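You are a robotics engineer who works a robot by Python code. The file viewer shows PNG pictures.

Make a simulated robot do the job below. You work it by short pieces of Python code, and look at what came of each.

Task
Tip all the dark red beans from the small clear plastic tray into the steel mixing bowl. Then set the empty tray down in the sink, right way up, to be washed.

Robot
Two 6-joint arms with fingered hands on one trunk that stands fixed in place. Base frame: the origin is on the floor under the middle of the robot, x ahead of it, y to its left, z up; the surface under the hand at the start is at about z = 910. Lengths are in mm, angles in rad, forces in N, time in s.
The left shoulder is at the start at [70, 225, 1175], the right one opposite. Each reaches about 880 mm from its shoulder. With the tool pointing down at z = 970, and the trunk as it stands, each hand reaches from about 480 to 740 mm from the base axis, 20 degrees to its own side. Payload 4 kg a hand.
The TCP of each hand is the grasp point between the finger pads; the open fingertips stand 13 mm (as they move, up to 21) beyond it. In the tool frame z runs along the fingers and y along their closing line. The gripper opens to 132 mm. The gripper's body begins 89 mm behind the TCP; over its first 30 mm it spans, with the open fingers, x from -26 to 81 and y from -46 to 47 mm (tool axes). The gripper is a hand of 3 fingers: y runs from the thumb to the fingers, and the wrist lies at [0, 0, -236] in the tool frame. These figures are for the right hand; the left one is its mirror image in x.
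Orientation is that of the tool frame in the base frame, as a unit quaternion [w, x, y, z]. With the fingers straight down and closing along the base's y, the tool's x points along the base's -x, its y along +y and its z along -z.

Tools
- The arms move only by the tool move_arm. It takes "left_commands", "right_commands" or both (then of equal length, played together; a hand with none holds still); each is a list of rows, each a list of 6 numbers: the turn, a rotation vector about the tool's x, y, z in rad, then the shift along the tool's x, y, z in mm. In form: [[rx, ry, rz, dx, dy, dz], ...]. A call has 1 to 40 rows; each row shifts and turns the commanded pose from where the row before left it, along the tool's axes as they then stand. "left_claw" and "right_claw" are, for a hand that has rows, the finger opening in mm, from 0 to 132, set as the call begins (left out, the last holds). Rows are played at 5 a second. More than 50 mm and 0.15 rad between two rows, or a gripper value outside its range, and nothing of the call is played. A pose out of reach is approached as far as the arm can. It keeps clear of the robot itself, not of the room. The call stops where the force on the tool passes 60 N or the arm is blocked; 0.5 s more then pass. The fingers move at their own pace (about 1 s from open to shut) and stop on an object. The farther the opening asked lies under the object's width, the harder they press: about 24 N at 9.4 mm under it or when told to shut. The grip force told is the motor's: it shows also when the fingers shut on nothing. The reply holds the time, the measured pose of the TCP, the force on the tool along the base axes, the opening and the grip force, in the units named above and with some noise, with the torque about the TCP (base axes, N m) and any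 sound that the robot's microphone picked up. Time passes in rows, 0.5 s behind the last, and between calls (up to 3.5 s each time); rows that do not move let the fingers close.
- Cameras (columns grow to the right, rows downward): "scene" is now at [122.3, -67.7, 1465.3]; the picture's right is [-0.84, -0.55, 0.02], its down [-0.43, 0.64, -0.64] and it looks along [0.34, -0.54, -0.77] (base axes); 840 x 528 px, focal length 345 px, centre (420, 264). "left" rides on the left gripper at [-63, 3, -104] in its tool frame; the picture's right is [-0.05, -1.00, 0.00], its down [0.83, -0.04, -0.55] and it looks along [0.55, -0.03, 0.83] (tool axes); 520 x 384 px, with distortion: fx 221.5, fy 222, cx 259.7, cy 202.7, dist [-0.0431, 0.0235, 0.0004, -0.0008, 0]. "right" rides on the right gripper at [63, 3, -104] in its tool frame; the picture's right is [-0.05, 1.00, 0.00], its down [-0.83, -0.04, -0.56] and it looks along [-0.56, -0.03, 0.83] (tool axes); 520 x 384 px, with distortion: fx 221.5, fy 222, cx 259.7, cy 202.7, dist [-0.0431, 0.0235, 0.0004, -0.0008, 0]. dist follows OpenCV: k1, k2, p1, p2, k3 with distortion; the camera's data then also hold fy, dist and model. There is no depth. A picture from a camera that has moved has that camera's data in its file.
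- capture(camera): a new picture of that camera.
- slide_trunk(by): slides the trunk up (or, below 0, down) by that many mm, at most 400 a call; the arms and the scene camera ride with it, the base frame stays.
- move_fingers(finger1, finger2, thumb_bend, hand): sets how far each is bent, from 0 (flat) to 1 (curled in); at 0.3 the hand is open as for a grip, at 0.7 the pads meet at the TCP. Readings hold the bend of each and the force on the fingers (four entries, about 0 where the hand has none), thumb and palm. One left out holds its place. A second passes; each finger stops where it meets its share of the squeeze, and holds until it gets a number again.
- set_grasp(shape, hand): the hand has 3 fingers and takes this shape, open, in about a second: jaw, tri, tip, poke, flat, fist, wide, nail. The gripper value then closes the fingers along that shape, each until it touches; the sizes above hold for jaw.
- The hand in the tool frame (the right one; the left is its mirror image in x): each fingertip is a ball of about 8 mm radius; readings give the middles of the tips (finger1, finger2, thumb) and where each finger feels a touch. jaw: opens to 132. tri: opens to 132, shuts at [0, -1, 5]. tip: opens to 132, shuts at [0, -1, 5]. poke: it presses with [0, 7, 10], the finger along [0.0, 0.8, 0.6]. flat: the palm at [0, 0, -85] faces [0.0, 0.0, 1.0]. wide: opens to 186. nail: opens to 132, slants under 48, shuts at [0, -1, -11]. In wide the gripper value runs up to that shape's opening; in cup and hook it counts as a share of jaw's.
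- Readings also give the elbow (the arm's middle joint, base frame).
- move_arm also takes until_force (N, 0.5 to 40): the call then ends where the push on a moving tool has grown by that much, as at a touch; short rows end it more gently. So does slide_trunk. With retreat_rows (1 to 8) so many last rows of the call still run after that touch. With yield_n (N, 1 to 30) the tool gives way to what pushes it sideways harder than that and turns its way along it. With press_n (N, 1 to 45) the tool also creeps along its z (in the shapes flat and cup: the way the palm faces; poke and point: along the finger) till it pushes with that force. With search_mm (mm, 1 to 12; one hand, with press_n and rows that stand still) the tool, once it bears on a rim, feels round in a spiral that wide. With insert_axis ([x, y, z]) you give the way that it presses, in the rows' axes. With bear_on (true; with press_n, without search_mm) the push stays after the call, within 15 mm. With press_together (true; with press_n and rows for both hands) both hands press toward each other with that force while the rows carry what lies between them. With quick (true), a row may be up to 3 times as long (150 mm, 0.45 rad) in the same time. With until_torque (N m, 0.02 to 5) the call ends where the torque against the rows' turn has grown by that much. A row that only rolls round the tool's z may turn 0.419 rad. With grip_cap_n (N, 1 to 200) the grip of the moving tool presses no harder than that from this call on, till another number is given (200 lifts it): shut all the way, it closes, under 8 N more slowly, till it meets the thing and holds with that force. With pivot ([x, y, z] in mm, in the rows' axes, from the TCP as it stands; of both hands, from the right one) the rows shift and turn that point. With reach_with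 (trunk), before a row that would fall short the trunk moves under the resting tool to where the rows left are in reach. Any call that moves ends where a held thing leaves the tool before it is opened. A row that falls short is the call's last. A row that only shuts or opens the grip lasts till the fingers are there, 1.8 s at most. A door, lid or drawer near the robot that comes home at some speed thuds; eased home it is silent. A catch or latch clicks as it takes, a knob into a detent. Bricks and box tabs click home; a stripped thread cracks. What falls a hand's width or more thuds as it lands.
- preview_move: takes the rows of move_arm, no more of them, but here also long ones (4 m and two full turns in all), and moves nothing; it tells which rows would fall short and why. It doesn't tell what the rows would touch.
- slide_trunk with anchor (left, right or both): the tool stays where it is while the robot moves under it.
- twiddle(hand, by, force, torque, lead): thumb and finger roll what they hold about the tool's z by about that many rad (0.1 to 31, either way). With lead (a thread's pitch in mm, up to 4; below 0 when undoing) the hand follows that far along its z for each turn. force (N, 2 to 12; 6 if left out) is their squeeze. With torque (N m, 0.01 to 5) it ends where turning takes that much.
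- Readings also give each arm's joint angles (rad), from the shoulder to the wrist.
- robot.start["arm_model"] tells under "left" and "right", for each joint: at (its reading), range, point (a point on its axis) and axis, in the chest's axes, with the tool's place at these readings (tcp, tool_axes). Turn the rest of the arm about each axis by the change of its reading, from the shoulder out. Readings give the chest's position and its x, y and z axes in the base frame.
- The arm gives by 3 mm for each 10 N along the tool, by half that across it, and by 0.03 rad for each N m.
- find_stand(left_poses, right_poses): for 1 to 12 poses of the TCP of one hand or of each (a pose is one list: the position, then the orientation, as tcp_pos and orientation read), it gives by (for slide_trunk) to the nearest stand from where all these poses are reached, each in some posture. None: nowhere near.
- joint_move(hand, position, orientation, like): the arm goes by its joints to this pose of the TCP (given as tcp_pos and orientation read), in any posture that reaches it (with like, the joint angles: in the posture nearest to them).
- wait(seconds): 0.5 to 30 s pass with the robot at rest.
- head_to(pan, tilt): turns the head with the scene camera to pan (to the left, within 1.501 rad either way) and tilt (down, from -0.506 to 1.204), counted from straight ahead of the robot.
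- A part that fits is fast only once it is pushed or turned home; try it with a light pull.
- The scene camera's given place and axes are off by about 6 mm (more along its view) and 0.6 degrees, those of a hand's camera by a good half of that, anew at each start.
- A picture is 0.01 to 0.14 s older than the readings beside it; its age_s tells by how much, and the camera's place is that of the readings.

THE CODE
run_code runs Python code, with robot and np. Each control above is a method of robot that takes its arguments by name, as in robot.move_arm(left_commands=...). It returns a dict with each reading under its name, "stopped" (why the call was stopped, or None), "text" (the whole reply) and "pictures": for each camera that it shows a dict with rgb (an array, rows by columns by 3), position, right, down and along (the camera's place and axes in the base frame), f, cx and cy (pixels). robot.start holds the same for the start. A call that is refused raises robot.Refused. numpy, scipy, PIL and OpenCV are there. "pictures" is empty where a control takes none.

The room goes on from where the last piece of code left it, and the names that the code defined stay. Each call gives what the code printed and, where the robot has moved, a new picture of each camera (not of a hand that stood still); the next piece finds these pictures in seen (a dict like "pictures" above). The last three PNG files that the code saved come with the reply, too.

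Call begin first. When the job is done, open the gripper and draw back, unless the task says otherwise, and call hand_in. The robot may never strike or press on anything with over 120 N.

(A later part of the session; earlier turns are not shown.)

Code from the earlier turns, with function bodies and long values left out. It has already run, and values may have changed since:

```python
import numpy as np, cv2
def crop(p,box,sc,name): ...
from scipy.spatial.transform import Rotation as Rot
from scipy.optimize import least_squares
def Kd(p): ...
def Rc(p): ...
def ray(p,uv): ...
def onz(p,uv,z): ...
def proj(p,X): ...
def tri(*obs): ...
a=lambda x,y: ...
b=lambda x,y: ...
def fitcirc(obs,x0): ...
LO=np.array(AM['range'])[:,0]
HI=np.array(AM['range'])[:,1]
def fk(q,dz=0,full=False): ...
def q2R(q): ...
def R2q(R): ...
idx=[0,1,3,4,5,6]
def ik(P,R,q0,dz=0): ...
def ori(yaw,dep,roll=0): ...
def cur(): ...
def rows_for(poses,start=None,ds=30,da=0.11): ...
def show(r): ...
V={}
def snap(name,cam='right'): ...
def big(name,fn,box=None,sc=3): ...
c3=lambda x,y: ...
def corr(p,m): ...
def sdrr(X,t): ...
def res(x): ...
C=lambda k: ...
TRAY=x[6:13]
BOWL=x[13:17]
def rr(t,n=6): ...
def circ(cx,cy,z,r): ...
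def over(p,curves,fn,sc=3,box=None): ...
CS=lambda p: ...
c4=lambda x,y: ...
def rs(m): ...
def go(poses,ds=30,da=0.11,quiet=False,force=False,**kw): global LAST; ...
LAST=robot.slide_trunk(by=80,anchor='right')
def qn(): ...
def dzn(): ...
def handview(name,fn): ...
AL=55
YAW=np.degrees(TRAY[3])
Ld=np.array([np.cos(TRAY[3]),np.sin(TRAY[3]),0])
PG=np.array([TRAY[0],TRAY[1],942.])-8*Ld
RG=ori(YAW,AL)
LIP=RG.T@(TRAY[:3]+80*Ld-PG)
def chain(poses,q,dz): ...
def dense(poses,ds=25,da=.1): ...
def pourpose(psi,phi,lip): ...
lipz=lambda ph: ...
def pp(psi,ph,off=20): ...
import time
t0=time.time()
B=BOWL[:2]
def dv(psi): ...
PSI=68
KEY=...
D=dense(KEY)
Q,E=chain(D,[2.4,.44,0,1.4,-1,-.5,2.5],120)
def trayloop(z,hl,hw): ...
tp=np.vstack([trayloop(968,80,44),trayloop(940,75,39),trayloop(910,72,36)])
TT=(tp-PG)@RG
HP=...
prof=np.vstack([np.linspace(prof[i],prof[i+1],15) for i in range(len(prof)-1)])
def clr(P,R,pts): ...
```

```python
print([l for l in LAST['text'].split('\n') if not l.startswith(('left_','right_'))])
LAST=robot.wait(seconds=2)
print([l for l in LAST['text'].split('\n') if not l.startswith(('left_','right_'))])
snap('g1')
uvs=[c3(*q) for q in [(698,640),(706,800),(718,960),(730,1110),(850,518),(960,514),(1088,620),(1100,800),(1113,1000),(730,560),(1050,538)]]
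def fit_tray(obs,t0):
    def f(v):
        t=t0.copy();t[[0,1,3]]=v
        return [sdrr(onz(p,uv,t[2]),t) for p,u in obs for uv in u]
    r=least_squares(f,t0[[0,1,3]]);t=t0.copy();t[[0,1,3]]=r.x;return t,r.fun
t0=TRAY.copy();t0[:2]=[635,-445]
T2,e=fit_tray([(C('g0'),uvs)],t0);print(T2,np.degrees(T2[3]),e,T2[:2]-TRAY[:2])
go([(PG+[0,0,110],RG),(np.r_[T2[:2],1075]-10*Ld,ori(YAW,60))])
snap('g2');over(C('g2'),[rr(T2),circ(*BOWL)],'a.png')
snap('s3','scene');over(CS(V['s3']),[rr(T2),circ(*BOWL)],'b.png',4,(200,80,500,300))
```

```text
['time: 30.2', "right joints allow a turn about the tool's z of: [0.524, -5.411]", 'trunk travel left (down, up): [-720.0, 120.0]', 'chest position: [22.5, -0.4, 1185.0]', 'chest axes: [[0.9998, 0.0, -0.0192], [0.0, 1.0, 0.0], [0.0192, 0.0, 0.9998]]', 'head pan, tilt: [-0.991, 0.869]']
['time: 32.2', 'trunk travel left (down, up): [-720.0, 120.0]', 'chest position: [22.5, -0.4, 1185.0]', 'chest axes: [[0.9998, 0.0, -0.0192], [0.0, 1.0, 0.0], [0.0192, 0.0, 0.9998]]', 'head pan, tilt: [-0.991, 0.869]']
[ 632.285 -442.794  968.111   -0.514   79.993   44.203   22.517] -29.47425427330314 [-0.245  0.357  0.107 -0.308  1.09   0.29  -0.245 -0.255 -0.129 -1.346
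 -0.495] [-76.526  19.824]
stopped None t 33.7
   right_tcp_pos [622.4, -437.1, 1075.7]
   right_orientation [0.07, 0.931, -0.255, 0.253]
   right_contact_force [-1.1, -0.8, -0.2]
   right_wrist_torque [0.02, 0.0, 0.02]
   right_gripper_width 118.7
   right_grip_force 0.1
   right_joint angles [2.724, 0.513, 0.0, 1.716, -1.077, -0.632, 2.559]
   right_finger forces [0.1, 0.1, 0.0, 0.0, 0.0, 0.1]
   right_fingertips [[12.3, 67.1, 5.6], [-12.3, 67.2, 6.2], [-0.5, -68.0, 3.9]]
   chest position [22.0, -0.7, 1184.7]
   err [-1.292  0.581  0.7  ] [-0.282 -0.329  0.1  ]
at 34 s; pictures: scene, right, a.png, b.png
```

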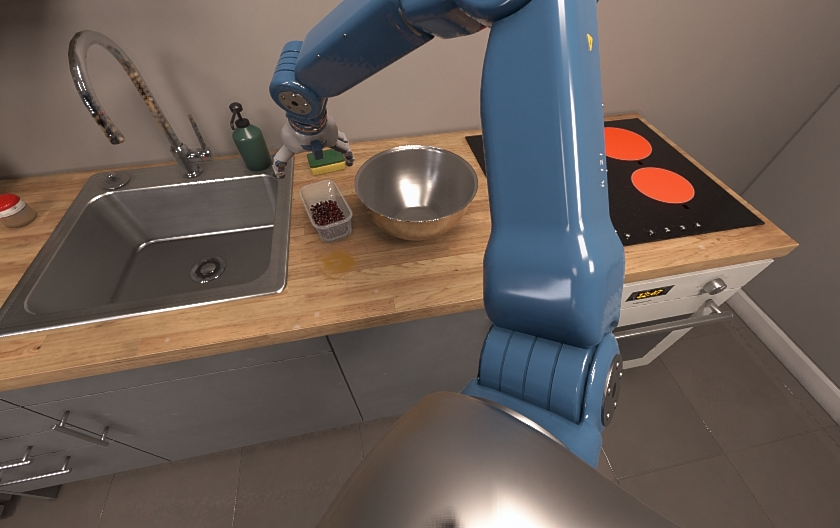

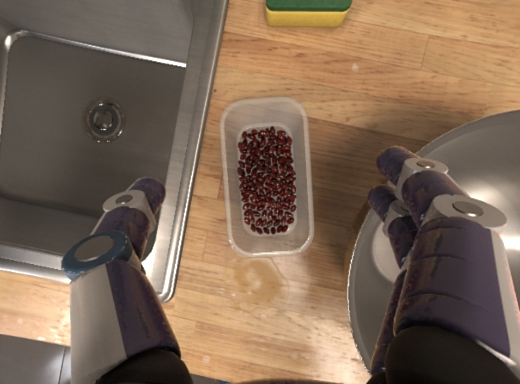

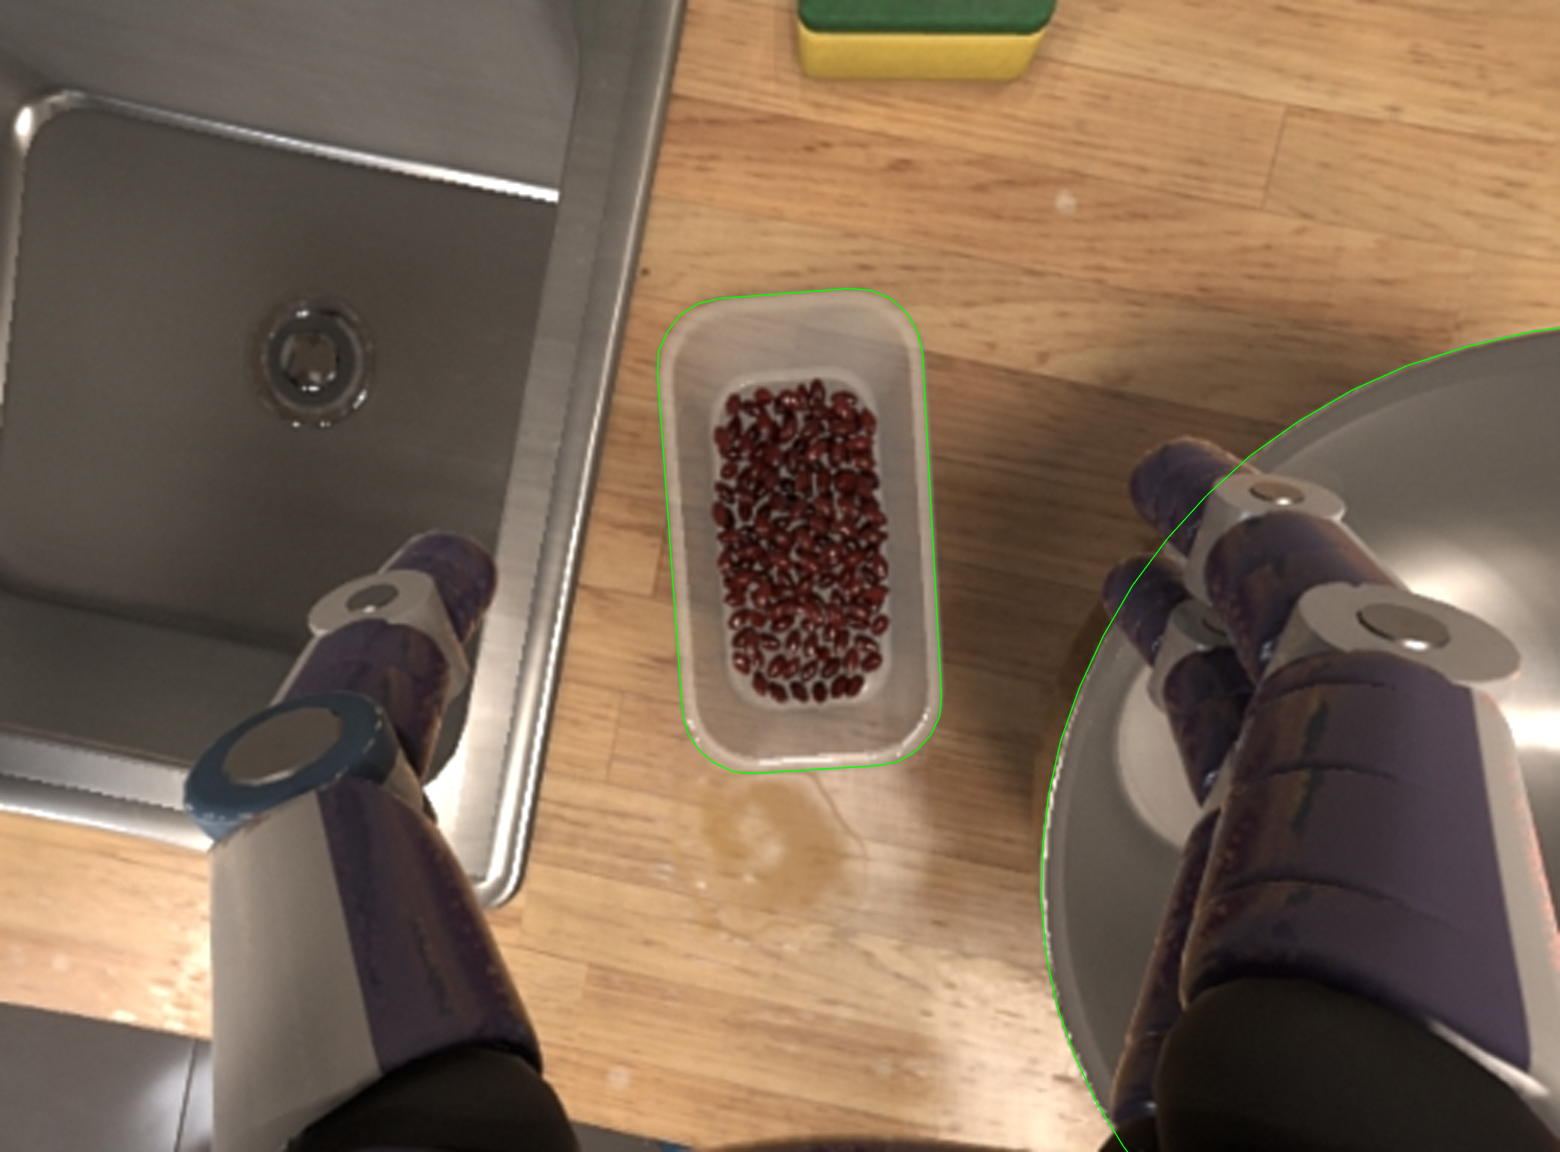

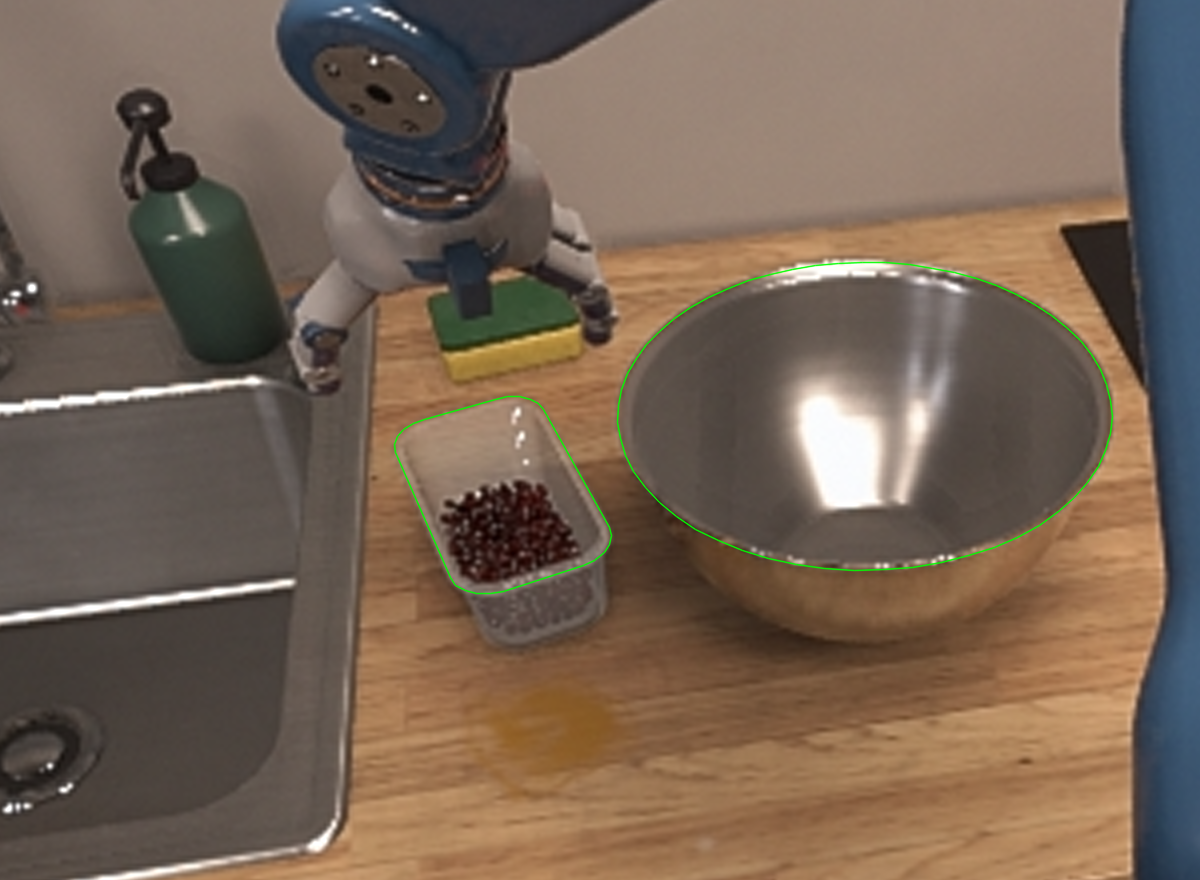

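```python
TRAY0=TRAY.copy();TRAY=T2.copy()
YAW=np.degrees(TRAY[3]); Ld=np.array([np.cos(TRAY[3]),np.sin(TRAY[3]),0]);Wd=np.array([-Ld[1],Ld[0],0]);Z=np.array([0,0,1.])
PG=np.array([TRAY[0],TRAY[1],942.])+3*Wd; RG=ori(YAW,AL)
th=np.linspace(0,2*np.pi,24,endpoint=False);se=lambda v:np.sign(v)*np.abs(v)**.7
HP=[[28*se(np.cos(t)),48*se(np.sin(t)),z_] for t in th for z_ in range(-135,-84,5)]
HP+=[[r_*np.cos(t),r_*np.sin(t),z_] for t in th for z_,r_ in [(-145,34),(-160,34),(-175,40),(-190,45),(-215,48),(-236,52)]]
for sy,xw in ((1,23),(-1,13)):
    for z_ in range(-85,15,5): HP+=[[x_,sy*np.interp(z_,[-85,-45,-15,13],[47,73,76,72]),z_] for x_ in (-xw,0,xw)]
HP+=[[x_,y_,z_] for x_ in (45,65,85) for y_ in (-15,0,20) for z_ in (-98,-118,-138)]+[[-45,0,-100],[-45,0,-135]]
HP=np.array(HP,float)
prof=np.array([[0,912],[55,912],[88,935],[110,975],[120,1010],[122,1031],[129,1033]],float)
prof=np.vstack([np.linspace(prof[i],prof[i+1],20) for i in range(len(prof)-1)])
APP=[(PG+55*Ld+125*Z,RG),(PG+55*Ld+55*Z,RG),(PG+40*Ld+15*Z,RG),(PG+20*Ld,RG),(PG,RG)]
D=dense(APP,ds=12)
for dz in (dzn(),-50):
    Q,E=chain(D,qn(),dz);print(dz,Q[0],Q[-1],E.max())
print([round(clr(P,R,HP)) for P,R in D])
```

```text
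11.400000000000091 [ 2.559  0.493  0.     1.501 -1.011 -0.539  2.445] [ 2.428  0.547  0.     1.718 -1.558 -0.394  3.002] 11.554065789445582
-50 [ 2.639  0.463  0.     1.429 -0.851 -0.656  2.283] [ 2.579  0.551  0.     1.777 -1.529 -0.473  2.968] 1.327829392975151e-11
[48, 42, 37, 32, 28, 25, 27, 26, 27, 28, 24, 21, 17, 14, 12, 10]
at 34 s; pictures: none, as the robot has not moved
```

```python
for al in (58,60,62,65):
    R_=ori(YAW,al)
    for dz in (11,-50,-100):
        Q,E=chain(dense([(PG+55*Ld+125*Z,R_),(PG+20*Ld,R_),(PG,R_),(PG+45*Wd+15*Z,R_)]),qn(),dz);print(al,dz,Q.max(0).round(2),Q[-3].round(2),E.max().round(1),round(clr(PG,R_,HP)))
```

```text
58 11 [ 2.54  0.54  0.    1.72 -0.87 -0.37  3.  ] [ 2.43  0.54  0.    1.72 -1.54 -0.4   3.  ] 2.0 11
58 -50 [ 2.61  0.54  0.    1.73 -0.74 -0.46  2.79] [ 2.57  0.54  0.    1.73 -1.34 -0.49  2.79] 0.0 11
58 -100 [ 2.67  0.53  0.    1.71 -0.65 -0.54  2.61] [ 2.67  0.53  0.    1.71 -1.16 -0.56  2.61] 0.0 11
60 11 [ 2.52  0.54  0.    1.7  -0.79 -0.38  2.9 ] [ 2.42  0.54  0.    1.7  -1.43 -0.4   2.9 ] 0.0 12
60 -50 [ 2.59  0.53  0.    1.7  -0.68 -0.48  2.67] [ 2.56  0.53  0.    1.7  -1.22 -0.5   2.67] 0.0 12
60 -100 [ 2.65  0.52  0.    1.67 -0.6  -0.58  2.52] [ 2.65  0.52  0.    1.67 -1.06 -0.59  2.52] 0.0 12
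62 11 [ 2.51  0.53  0.    1.67 -0.72 -0.41  2.76] [ 2.42  0.53  0.    1.67 -1.28 -0.42  2.76] 0.0 13
62 -50 [ 2.57  0.53  0.    1.67 -0.63 -0.51  2.57] [ 2.55  0.53  0.    1.67 -1.1  -0.52  2.57] 0.0 13
62 -100 [ 2.64  0.51  0.    1.64 -0.56 -0.61  2.44] [ 2.64  0.51  0.    1.64 -0.97 -0.62  2.44] 0.0 13
65 11 [ 2.48  0.52  0.    1.62 -0.62 -0.45  2.57] [ 2.4   0.52  0.    1.62 -1.08 -0.45  2.57] 0.0 15
65 -50 [ 2.54  0.52  0.    1.61 -0.55 -0.56  2.43] [ 2.53  0.52  0.    1.61 -0.95 -0.57  2.43] 0.0 15
65 -100 [ 2.62  0.5   0.    1.58 -0.49 -0.67  2.33] [ 2.62  0.5   0.    1.58 -0.85 -0.67  2.33] 0.0 15
at 34 s; pictures: none, as the robot has not moved
```

```python
AL=60;RG=ori(YAW,AL)
go([(PG+55*Ld+175*Z,RG)],quiet=True,right_claw=114)
LAST=robot.slide_trunk(by=-50);show(LAST)
go([(PG+55*Ld+55*Z,RG)],ds=15)
snap('g3');over(C('g3'),[rr(TRAY),circ(*BOWL)],'a.png')
```

```text
err [ 2.357  0.944 -3.2  ] [0.44  0.403 0.043]
stopped None t 35.9
   right_tcp_pos [684.7, -466.7, 1064.5]
   right_orientation [0.063, 0.935, -0.245, 0.248]
   right_contact_force [0.1, 0.4, 0.6]
   right_wrist_torque [0.02, -0.04, 0.02]
   right_gripper_width 112.4
   right_grip_force 0.0
   right_joint angles [2.566, 0.447, 0.0, 1.33, -0.684, -0.735, 2.143]
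   right_finger forces [0.0, 0.1, 0.0, 0.1, 0.0, 0.0]
   right_fingertips [[11.5, 64.6, 4.9], [-11.5, 64.8, 5.4], [0.0, -65.5, 3.8]]
   chest position [20.6, 0.5, 1137.3]
stopped None t 37.4
   right_tcp_pos [681.1, -467.0, 998.4]
   right_orientation [0.067, 0.934, -0.247, 0.25]
   right_contact_force [0.2, -0.9, -0.2]
   right_wrist_torque [0.05, 0.01, 0.01]
   right_gripper_width 112.4
   right_grip_force 0.0
   right_joint angles [2.489, 0.478, 0.0, 1.421, -0.824, -0.588, 2.286]
   right_finger forces [0.0, 0.1, 0.0, 0.0, 0.0, 0.0]
   right_fingertips [[11.5, 64.6, 4.9], [-11.5, 64.8, 5.4], [0.0, -65.5, 3.8]]
   chest position [20.8, 0.5, 1137.2]
   err [-0.543  0.244  1.4  ] [-0.08   0.051 -0.177]
at 37 s; pictures: scene, right, left, a.png
```

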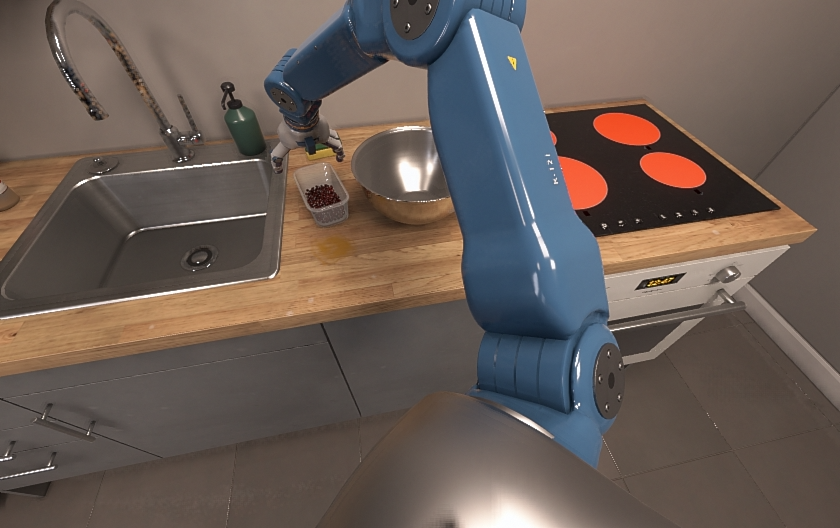

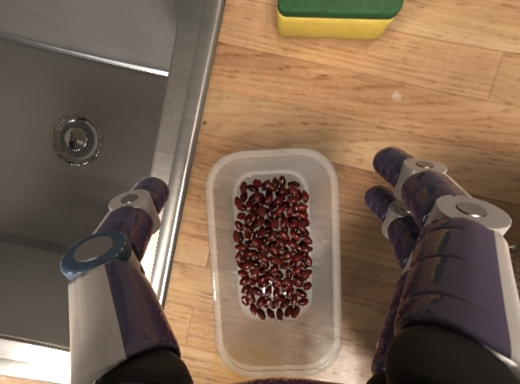

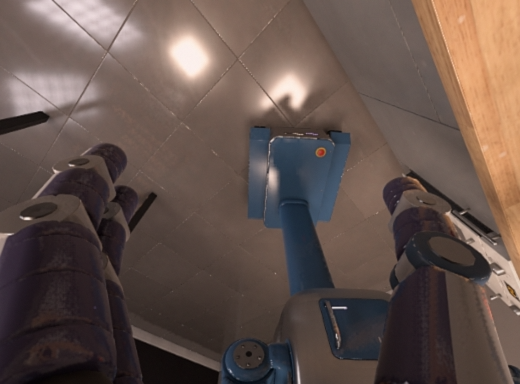

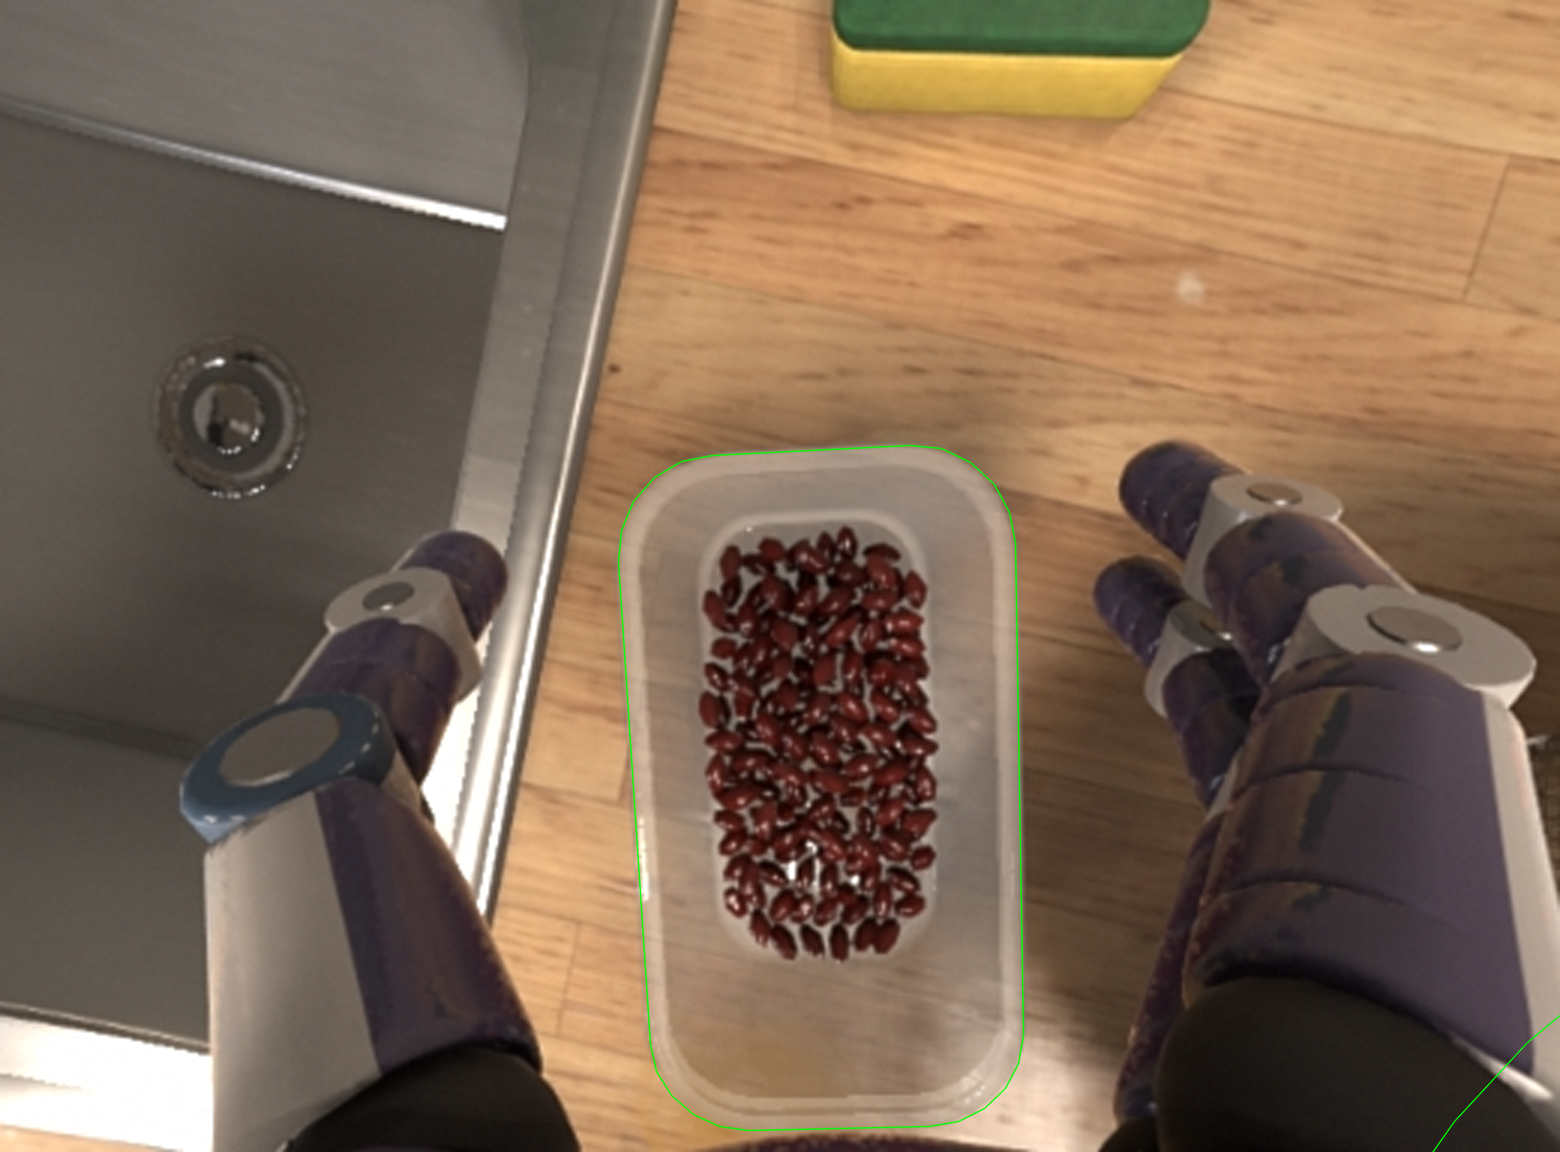

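```python
go([(PG+40*Ld+15*Z,RG),(PG+20*Ld+1*Z,RG),(PG,RG)],ds=6,until_force=3)
snap('g4');over(C('g4'),[rr(TRAY)],'a.png')
snap('s4','scene');over(CS(V['s4']),[rr(TRAY),circ(*BOWL)],'b.png',4,(200,80,500,300))
```

```text
stopped None t 41.3
   right_tcp_pos [635.5, -440.5, 939.9]
   right_orientation [0.066, 0.934, -0.246, 0.25]
   right_contact_force [-0.2, 0.6, -0.8]
   right_wrist_torque [0.02, -0.05, 0.04]
   right_gripper_width 112.4
   right_grip_force 0.1
   right_joint angles [2.524, 0.531, 0.0, 1.7, -1.26, -0.471, 2.724]
   right_finger forces [0.1, 0.0, 0.0, 0.0, 0.0, 0.0]
   right_fingertips [[11.5, 64.6, 4.9], [-11.5, 64.8, 5.4], [0.0, -65.5, 3.8]]
   chest position [20.8, 0.3, 1137.2]
   err [ 1.738 -0.318 -2.1  ] [-0.002  0.031 -0.041]
at 41 s; pictures: scene, right, a.png, b.png
```

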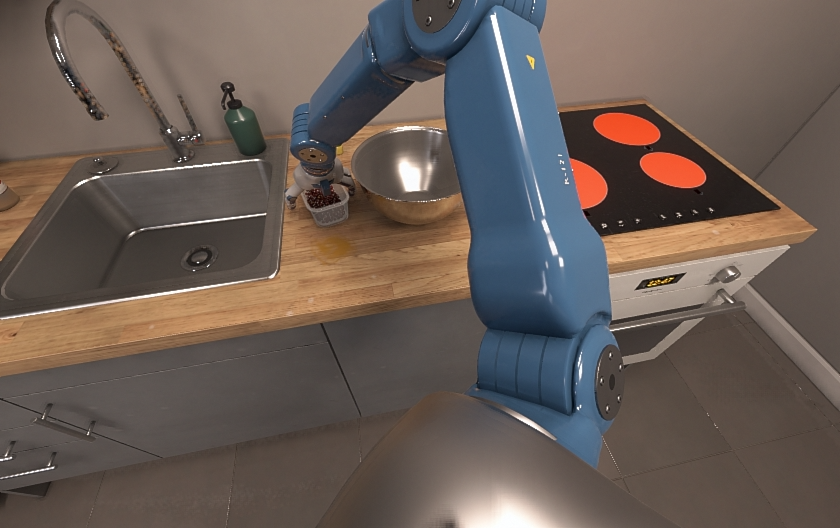

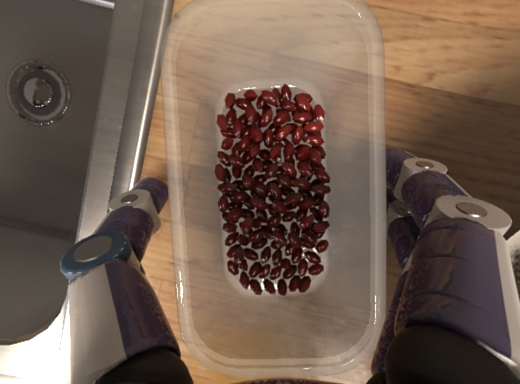

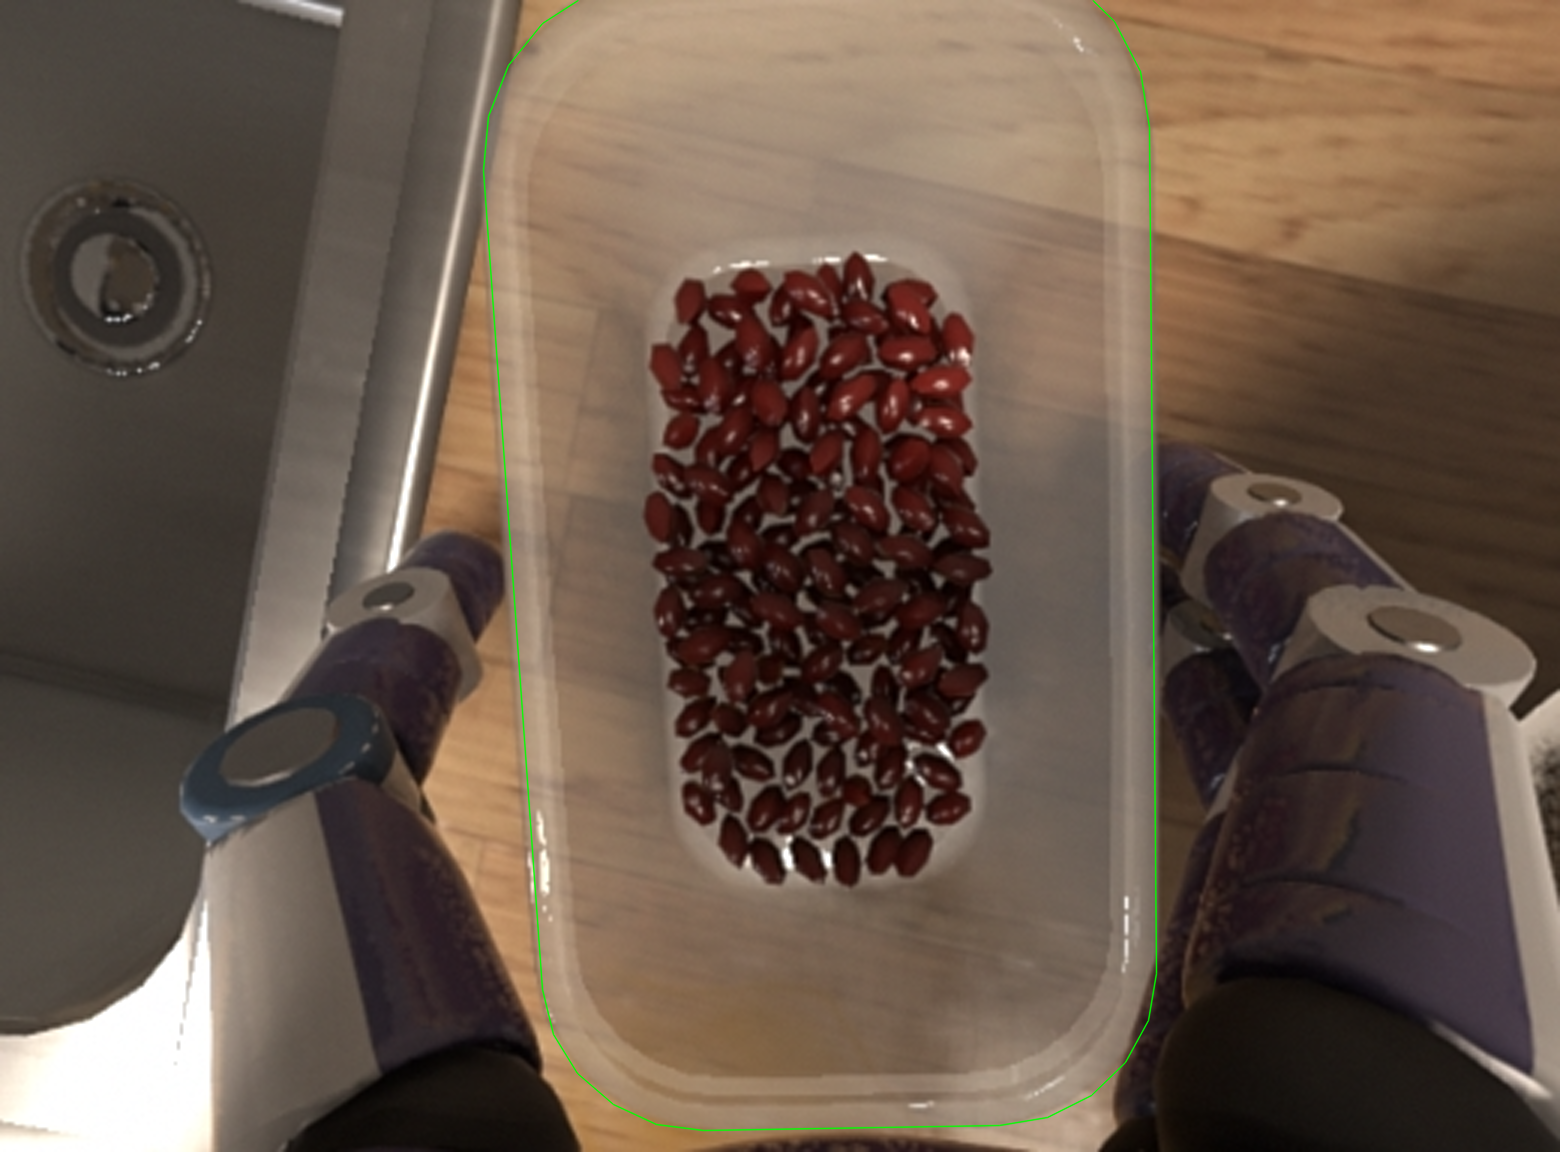

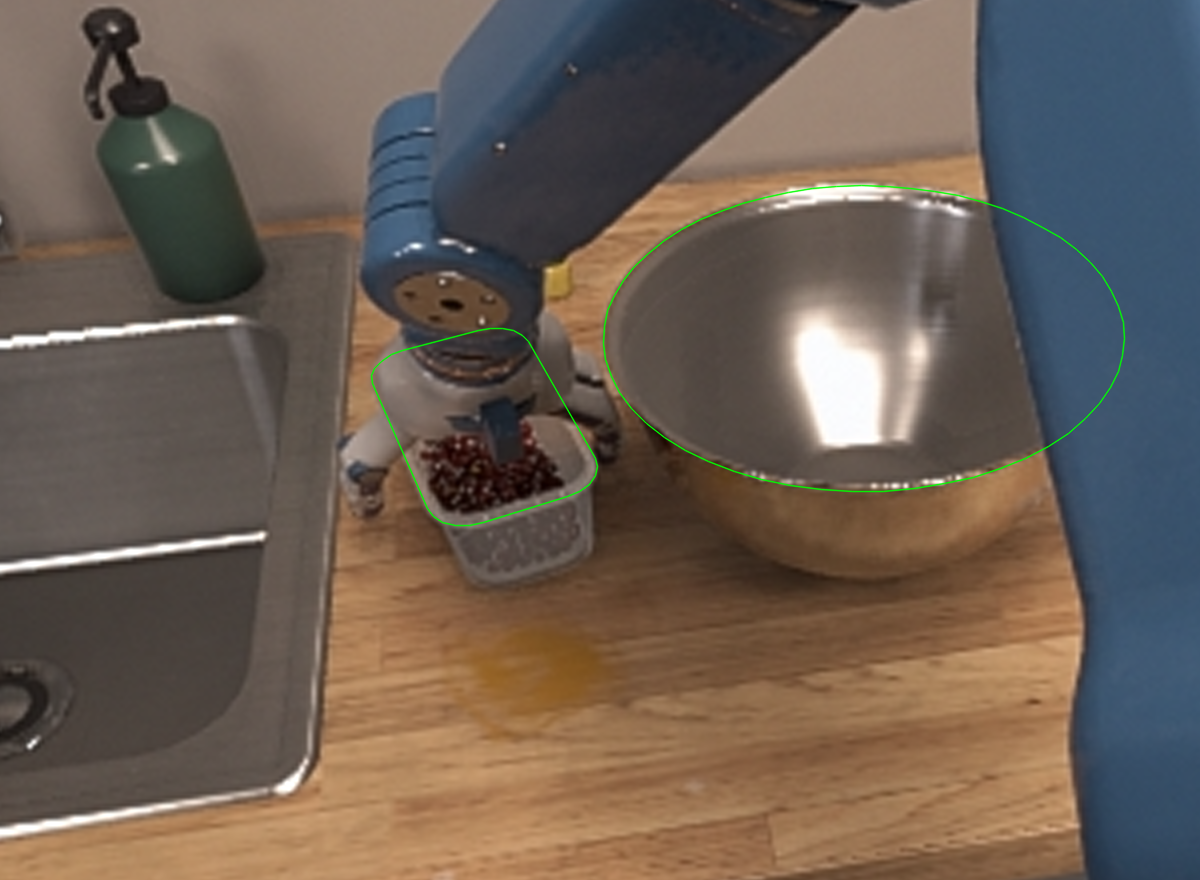

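```python
Z6=[0.]*6
LAST=robot.move_arm(right_commands=[Z6]*3,right_claw=96,grip_cap_n=7)
LAST=robot.move_arm(right_commands=[Z6]*8,right_claw=0,grip_cap_n=7)
print('\n'.join(l for l in LAST['text'].split('\n') if not l.startswith('left')))
snap('g5');over(C('g5'),[rr(TRAY)],'a.png')
snap('s5','scene');over(CS(V['s5']),[rr(TRAY)],'b.png',8,(270,140,380,240))
```

```text
time: 45.7
right_tcp_pos: [635.4, -440.5, 939.9]
right_orientation: [0.067, 0.934, -0.246, 0.25]
right_contact_force: [-0.2, -0.3, -0.2]
right_mean force: [-0.13, -0.19, 0.08]
right_wrist_torque: [-0.08, 0.02, -0.02]
right_gripper_width: 73.5
right_grip_force: 7.5
right_shape: jaw
right_bend: [0.48, 0.49, 0.47]
right_finger forces: [3.2, 4.0, 0.1, 0.0, 6.4, 0.0]
right_fingertips: [[12.7, 44.3, 5.0], [-12.3, 42.1, 4.9], [0.4, -46.9, 3.6]]
right_touch: [[11.8, 38.4, 5.0], [-11.1, 35.7, 6.0], [0.5, -46.5, -29.3]]
right_joint angles: [2.522, 0.529, 0.0, 1.698, -1.257, -0.473, 2.724]
right_elbow: [257.6, -387.6, 1346.7]
right joints allow a turn about the tool's z of: [0.349, -5.585]
trunk travel left (down, up): [-670.0, 170.0]
chest position: [20.8, 0.4, 1137.2]
chest axes: [[0.9998, 0.0, -0.019], [0.0, 1.0, 0.0], [0.019, 0.0, 0.9998]]
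head pan, tilt: [-0.991, 0.869]
at 46 s; pictures: scene, right, a.png, b.png
```

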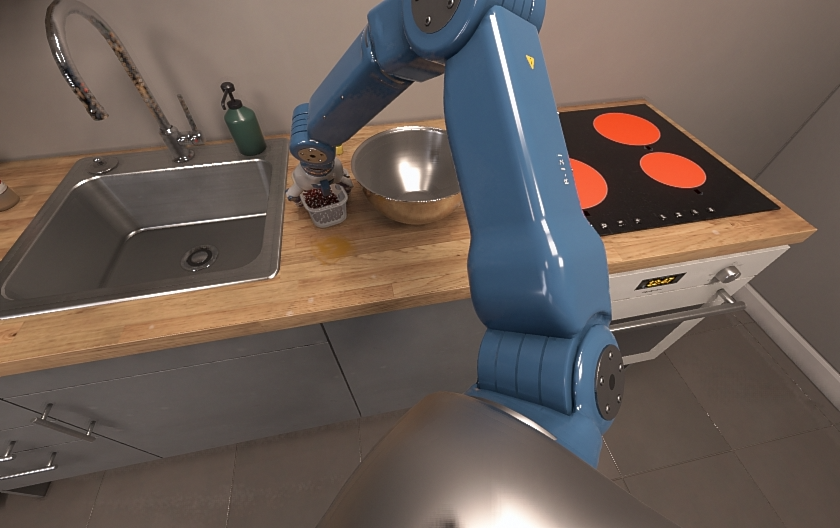

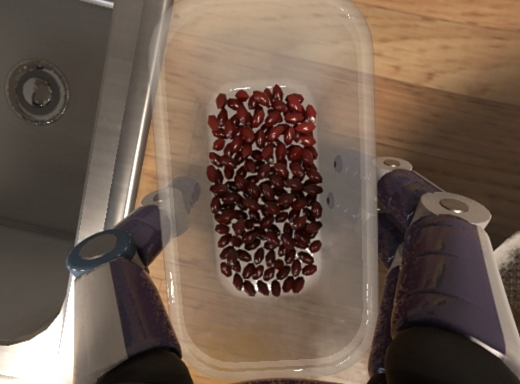

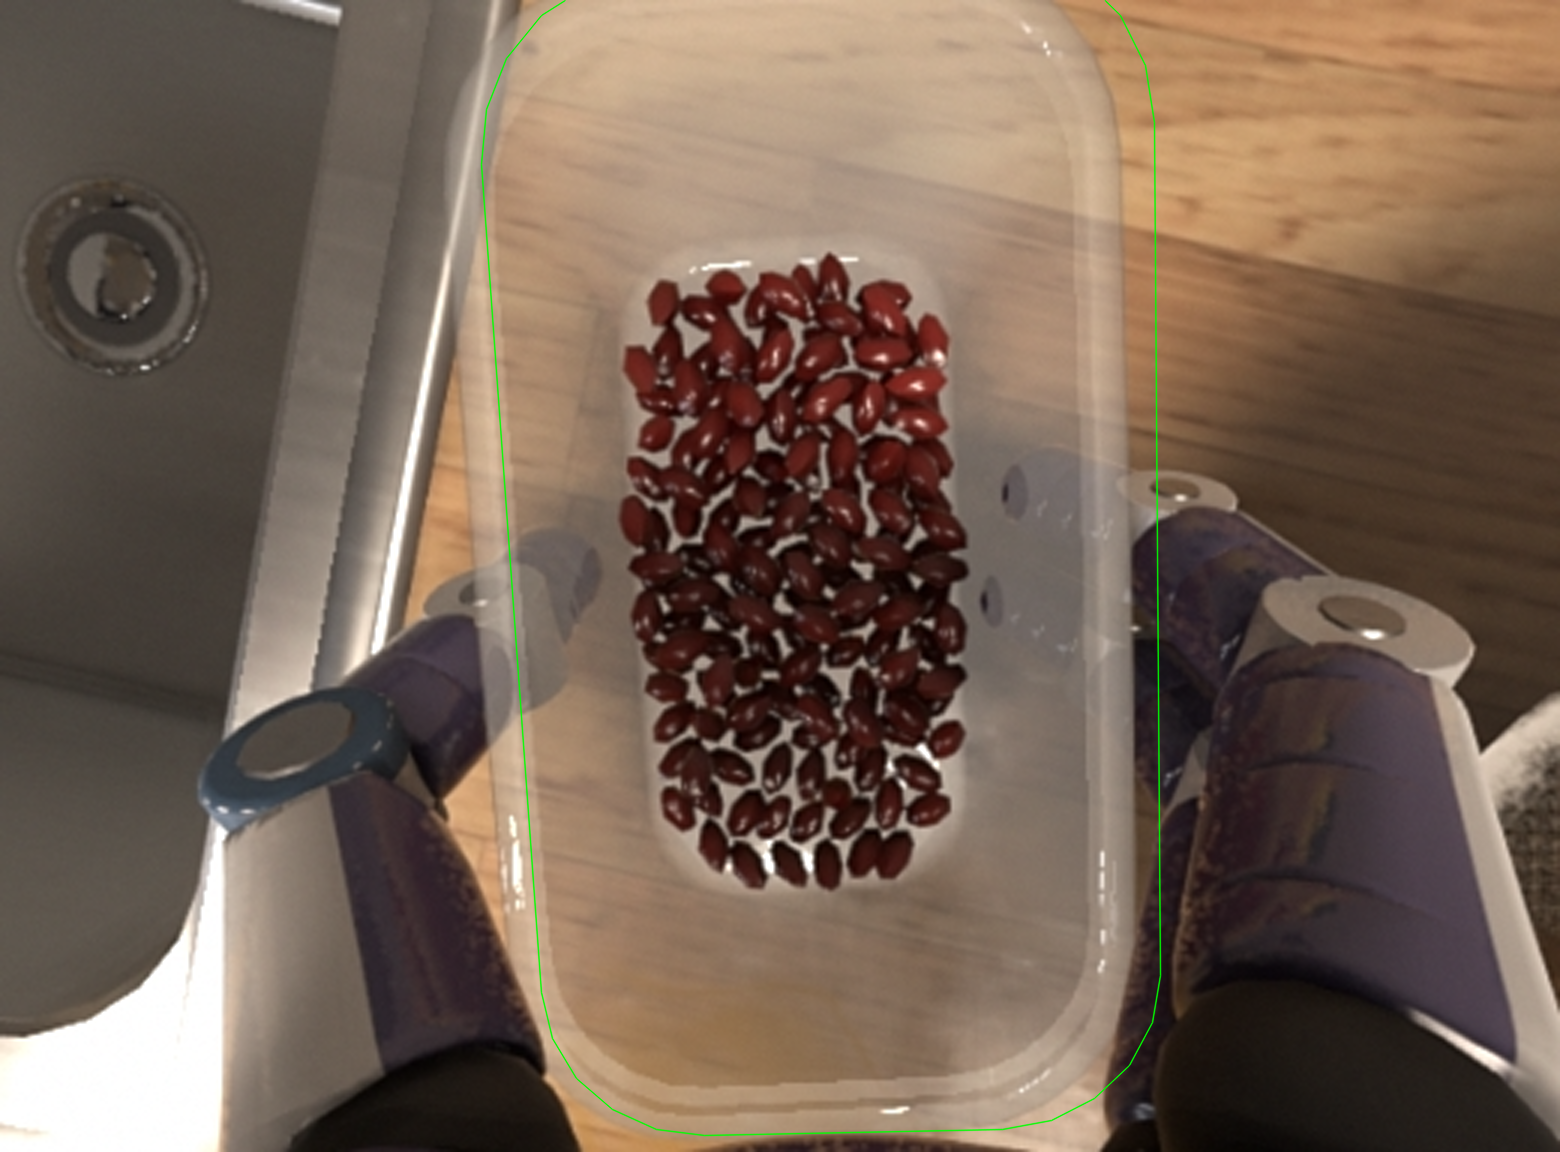

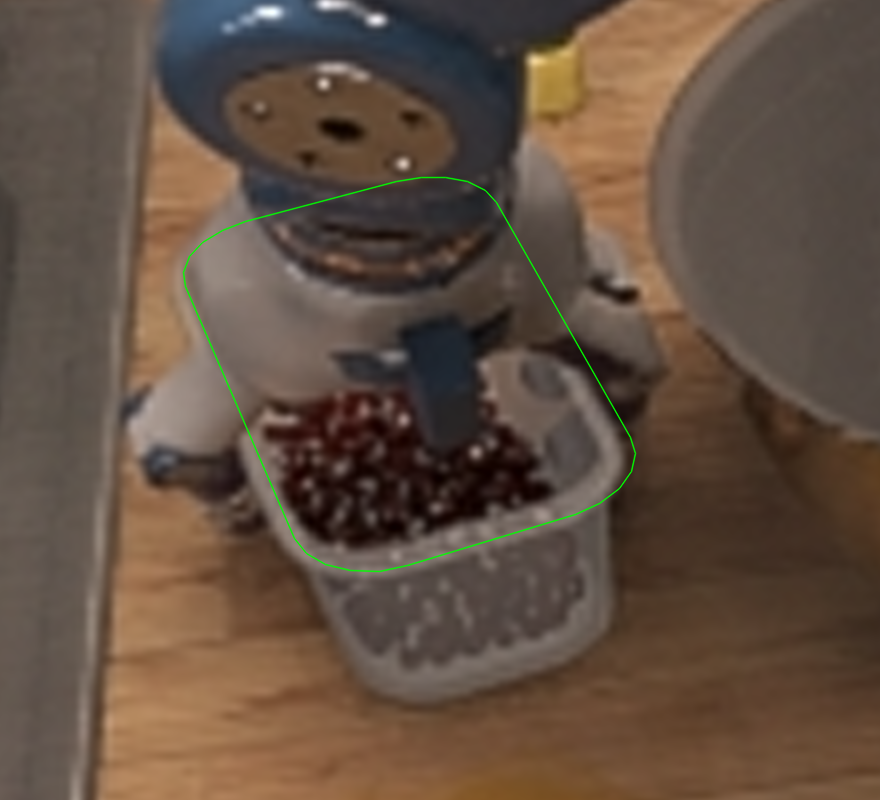

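```python
PGa,RGa=cur()
go([(PGa+12*Z+2*Wd,RG)],ds=4)
LAST=robot.wait(seconds=1)
print('\n'.join(l for l in LAST['text'].split('\n') if l.startswith('right')))
snap('g6');big('g6','a.png')
```

```text
stopped None t 46.8
   right_tcp_pos [634.3, -437.4, 952.0]
   right_orientation [0.065, 0.934, -0.245, 0.251]
   right_contact_force [0.0, 0.5, -0.8]
   right_wrist_torque [-0.01, -0.03, 0.01]
   right_gripper_width 73.4
   right_grip_force 7.5
   right_joint angles [2.55, 0.525, 0.0, 1.702, -1.22, -0.49, 2.69]
   right_finger forces [3.1, 4.0, 0.0, 0.0, 6.4, 0.1]
   right_fingertips [[12.7, 44.3, 5.0], [-11.8, 42.1, 5.7], [0.4, -46.9, 3.6]]
   chest position [21.0, 0.3, 1137.2]
  ! right_touch: [[11.9, 37.3, 5.0], [-11.0, 36.0, 5.1], [0.9, -45.9, -29.3]]
   err [-2.084  1.359  0.1  ] [ 0.049 -0.097  0.102]
right_tcp_pos: [634.2, -437.6, 951.6]
right_orientation: [0.064, 0.935, -0.244, 0.25]
right_contact_force: [-0.4, -0.8, -2.0]
right_mean force: [0.08, 0.3, -1.39]
right_wrist_torque: [-0.02, 0.03, -0.01]
right_gripper_width: 73.4
right_grip_force: 7.4
right_shape: jaw
right_bend: [0.48, 0.49, 0.47]
right_finger forces: [3.2, 4.0, 0.0, 0.1, 6.5, 0.1]
right_fingertips: [[12.7, 44.3, 5.0], [-11.8, 42.1, 5.7], [0.4, -46.9, 3.6]]
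right_touch: [[12.3, 36.9, 5.3], [-10.3, 36.2, 4.6], [0.4, -45.5, -29.1]]
right_joint angles: [2.55, 0.525, 0.0, 1.702, -1.22, -0.49, 2.691]
right_elbow: [250.3, -388.8, 1354.1]
at 48 s; pictures: scene, right, a.png
```

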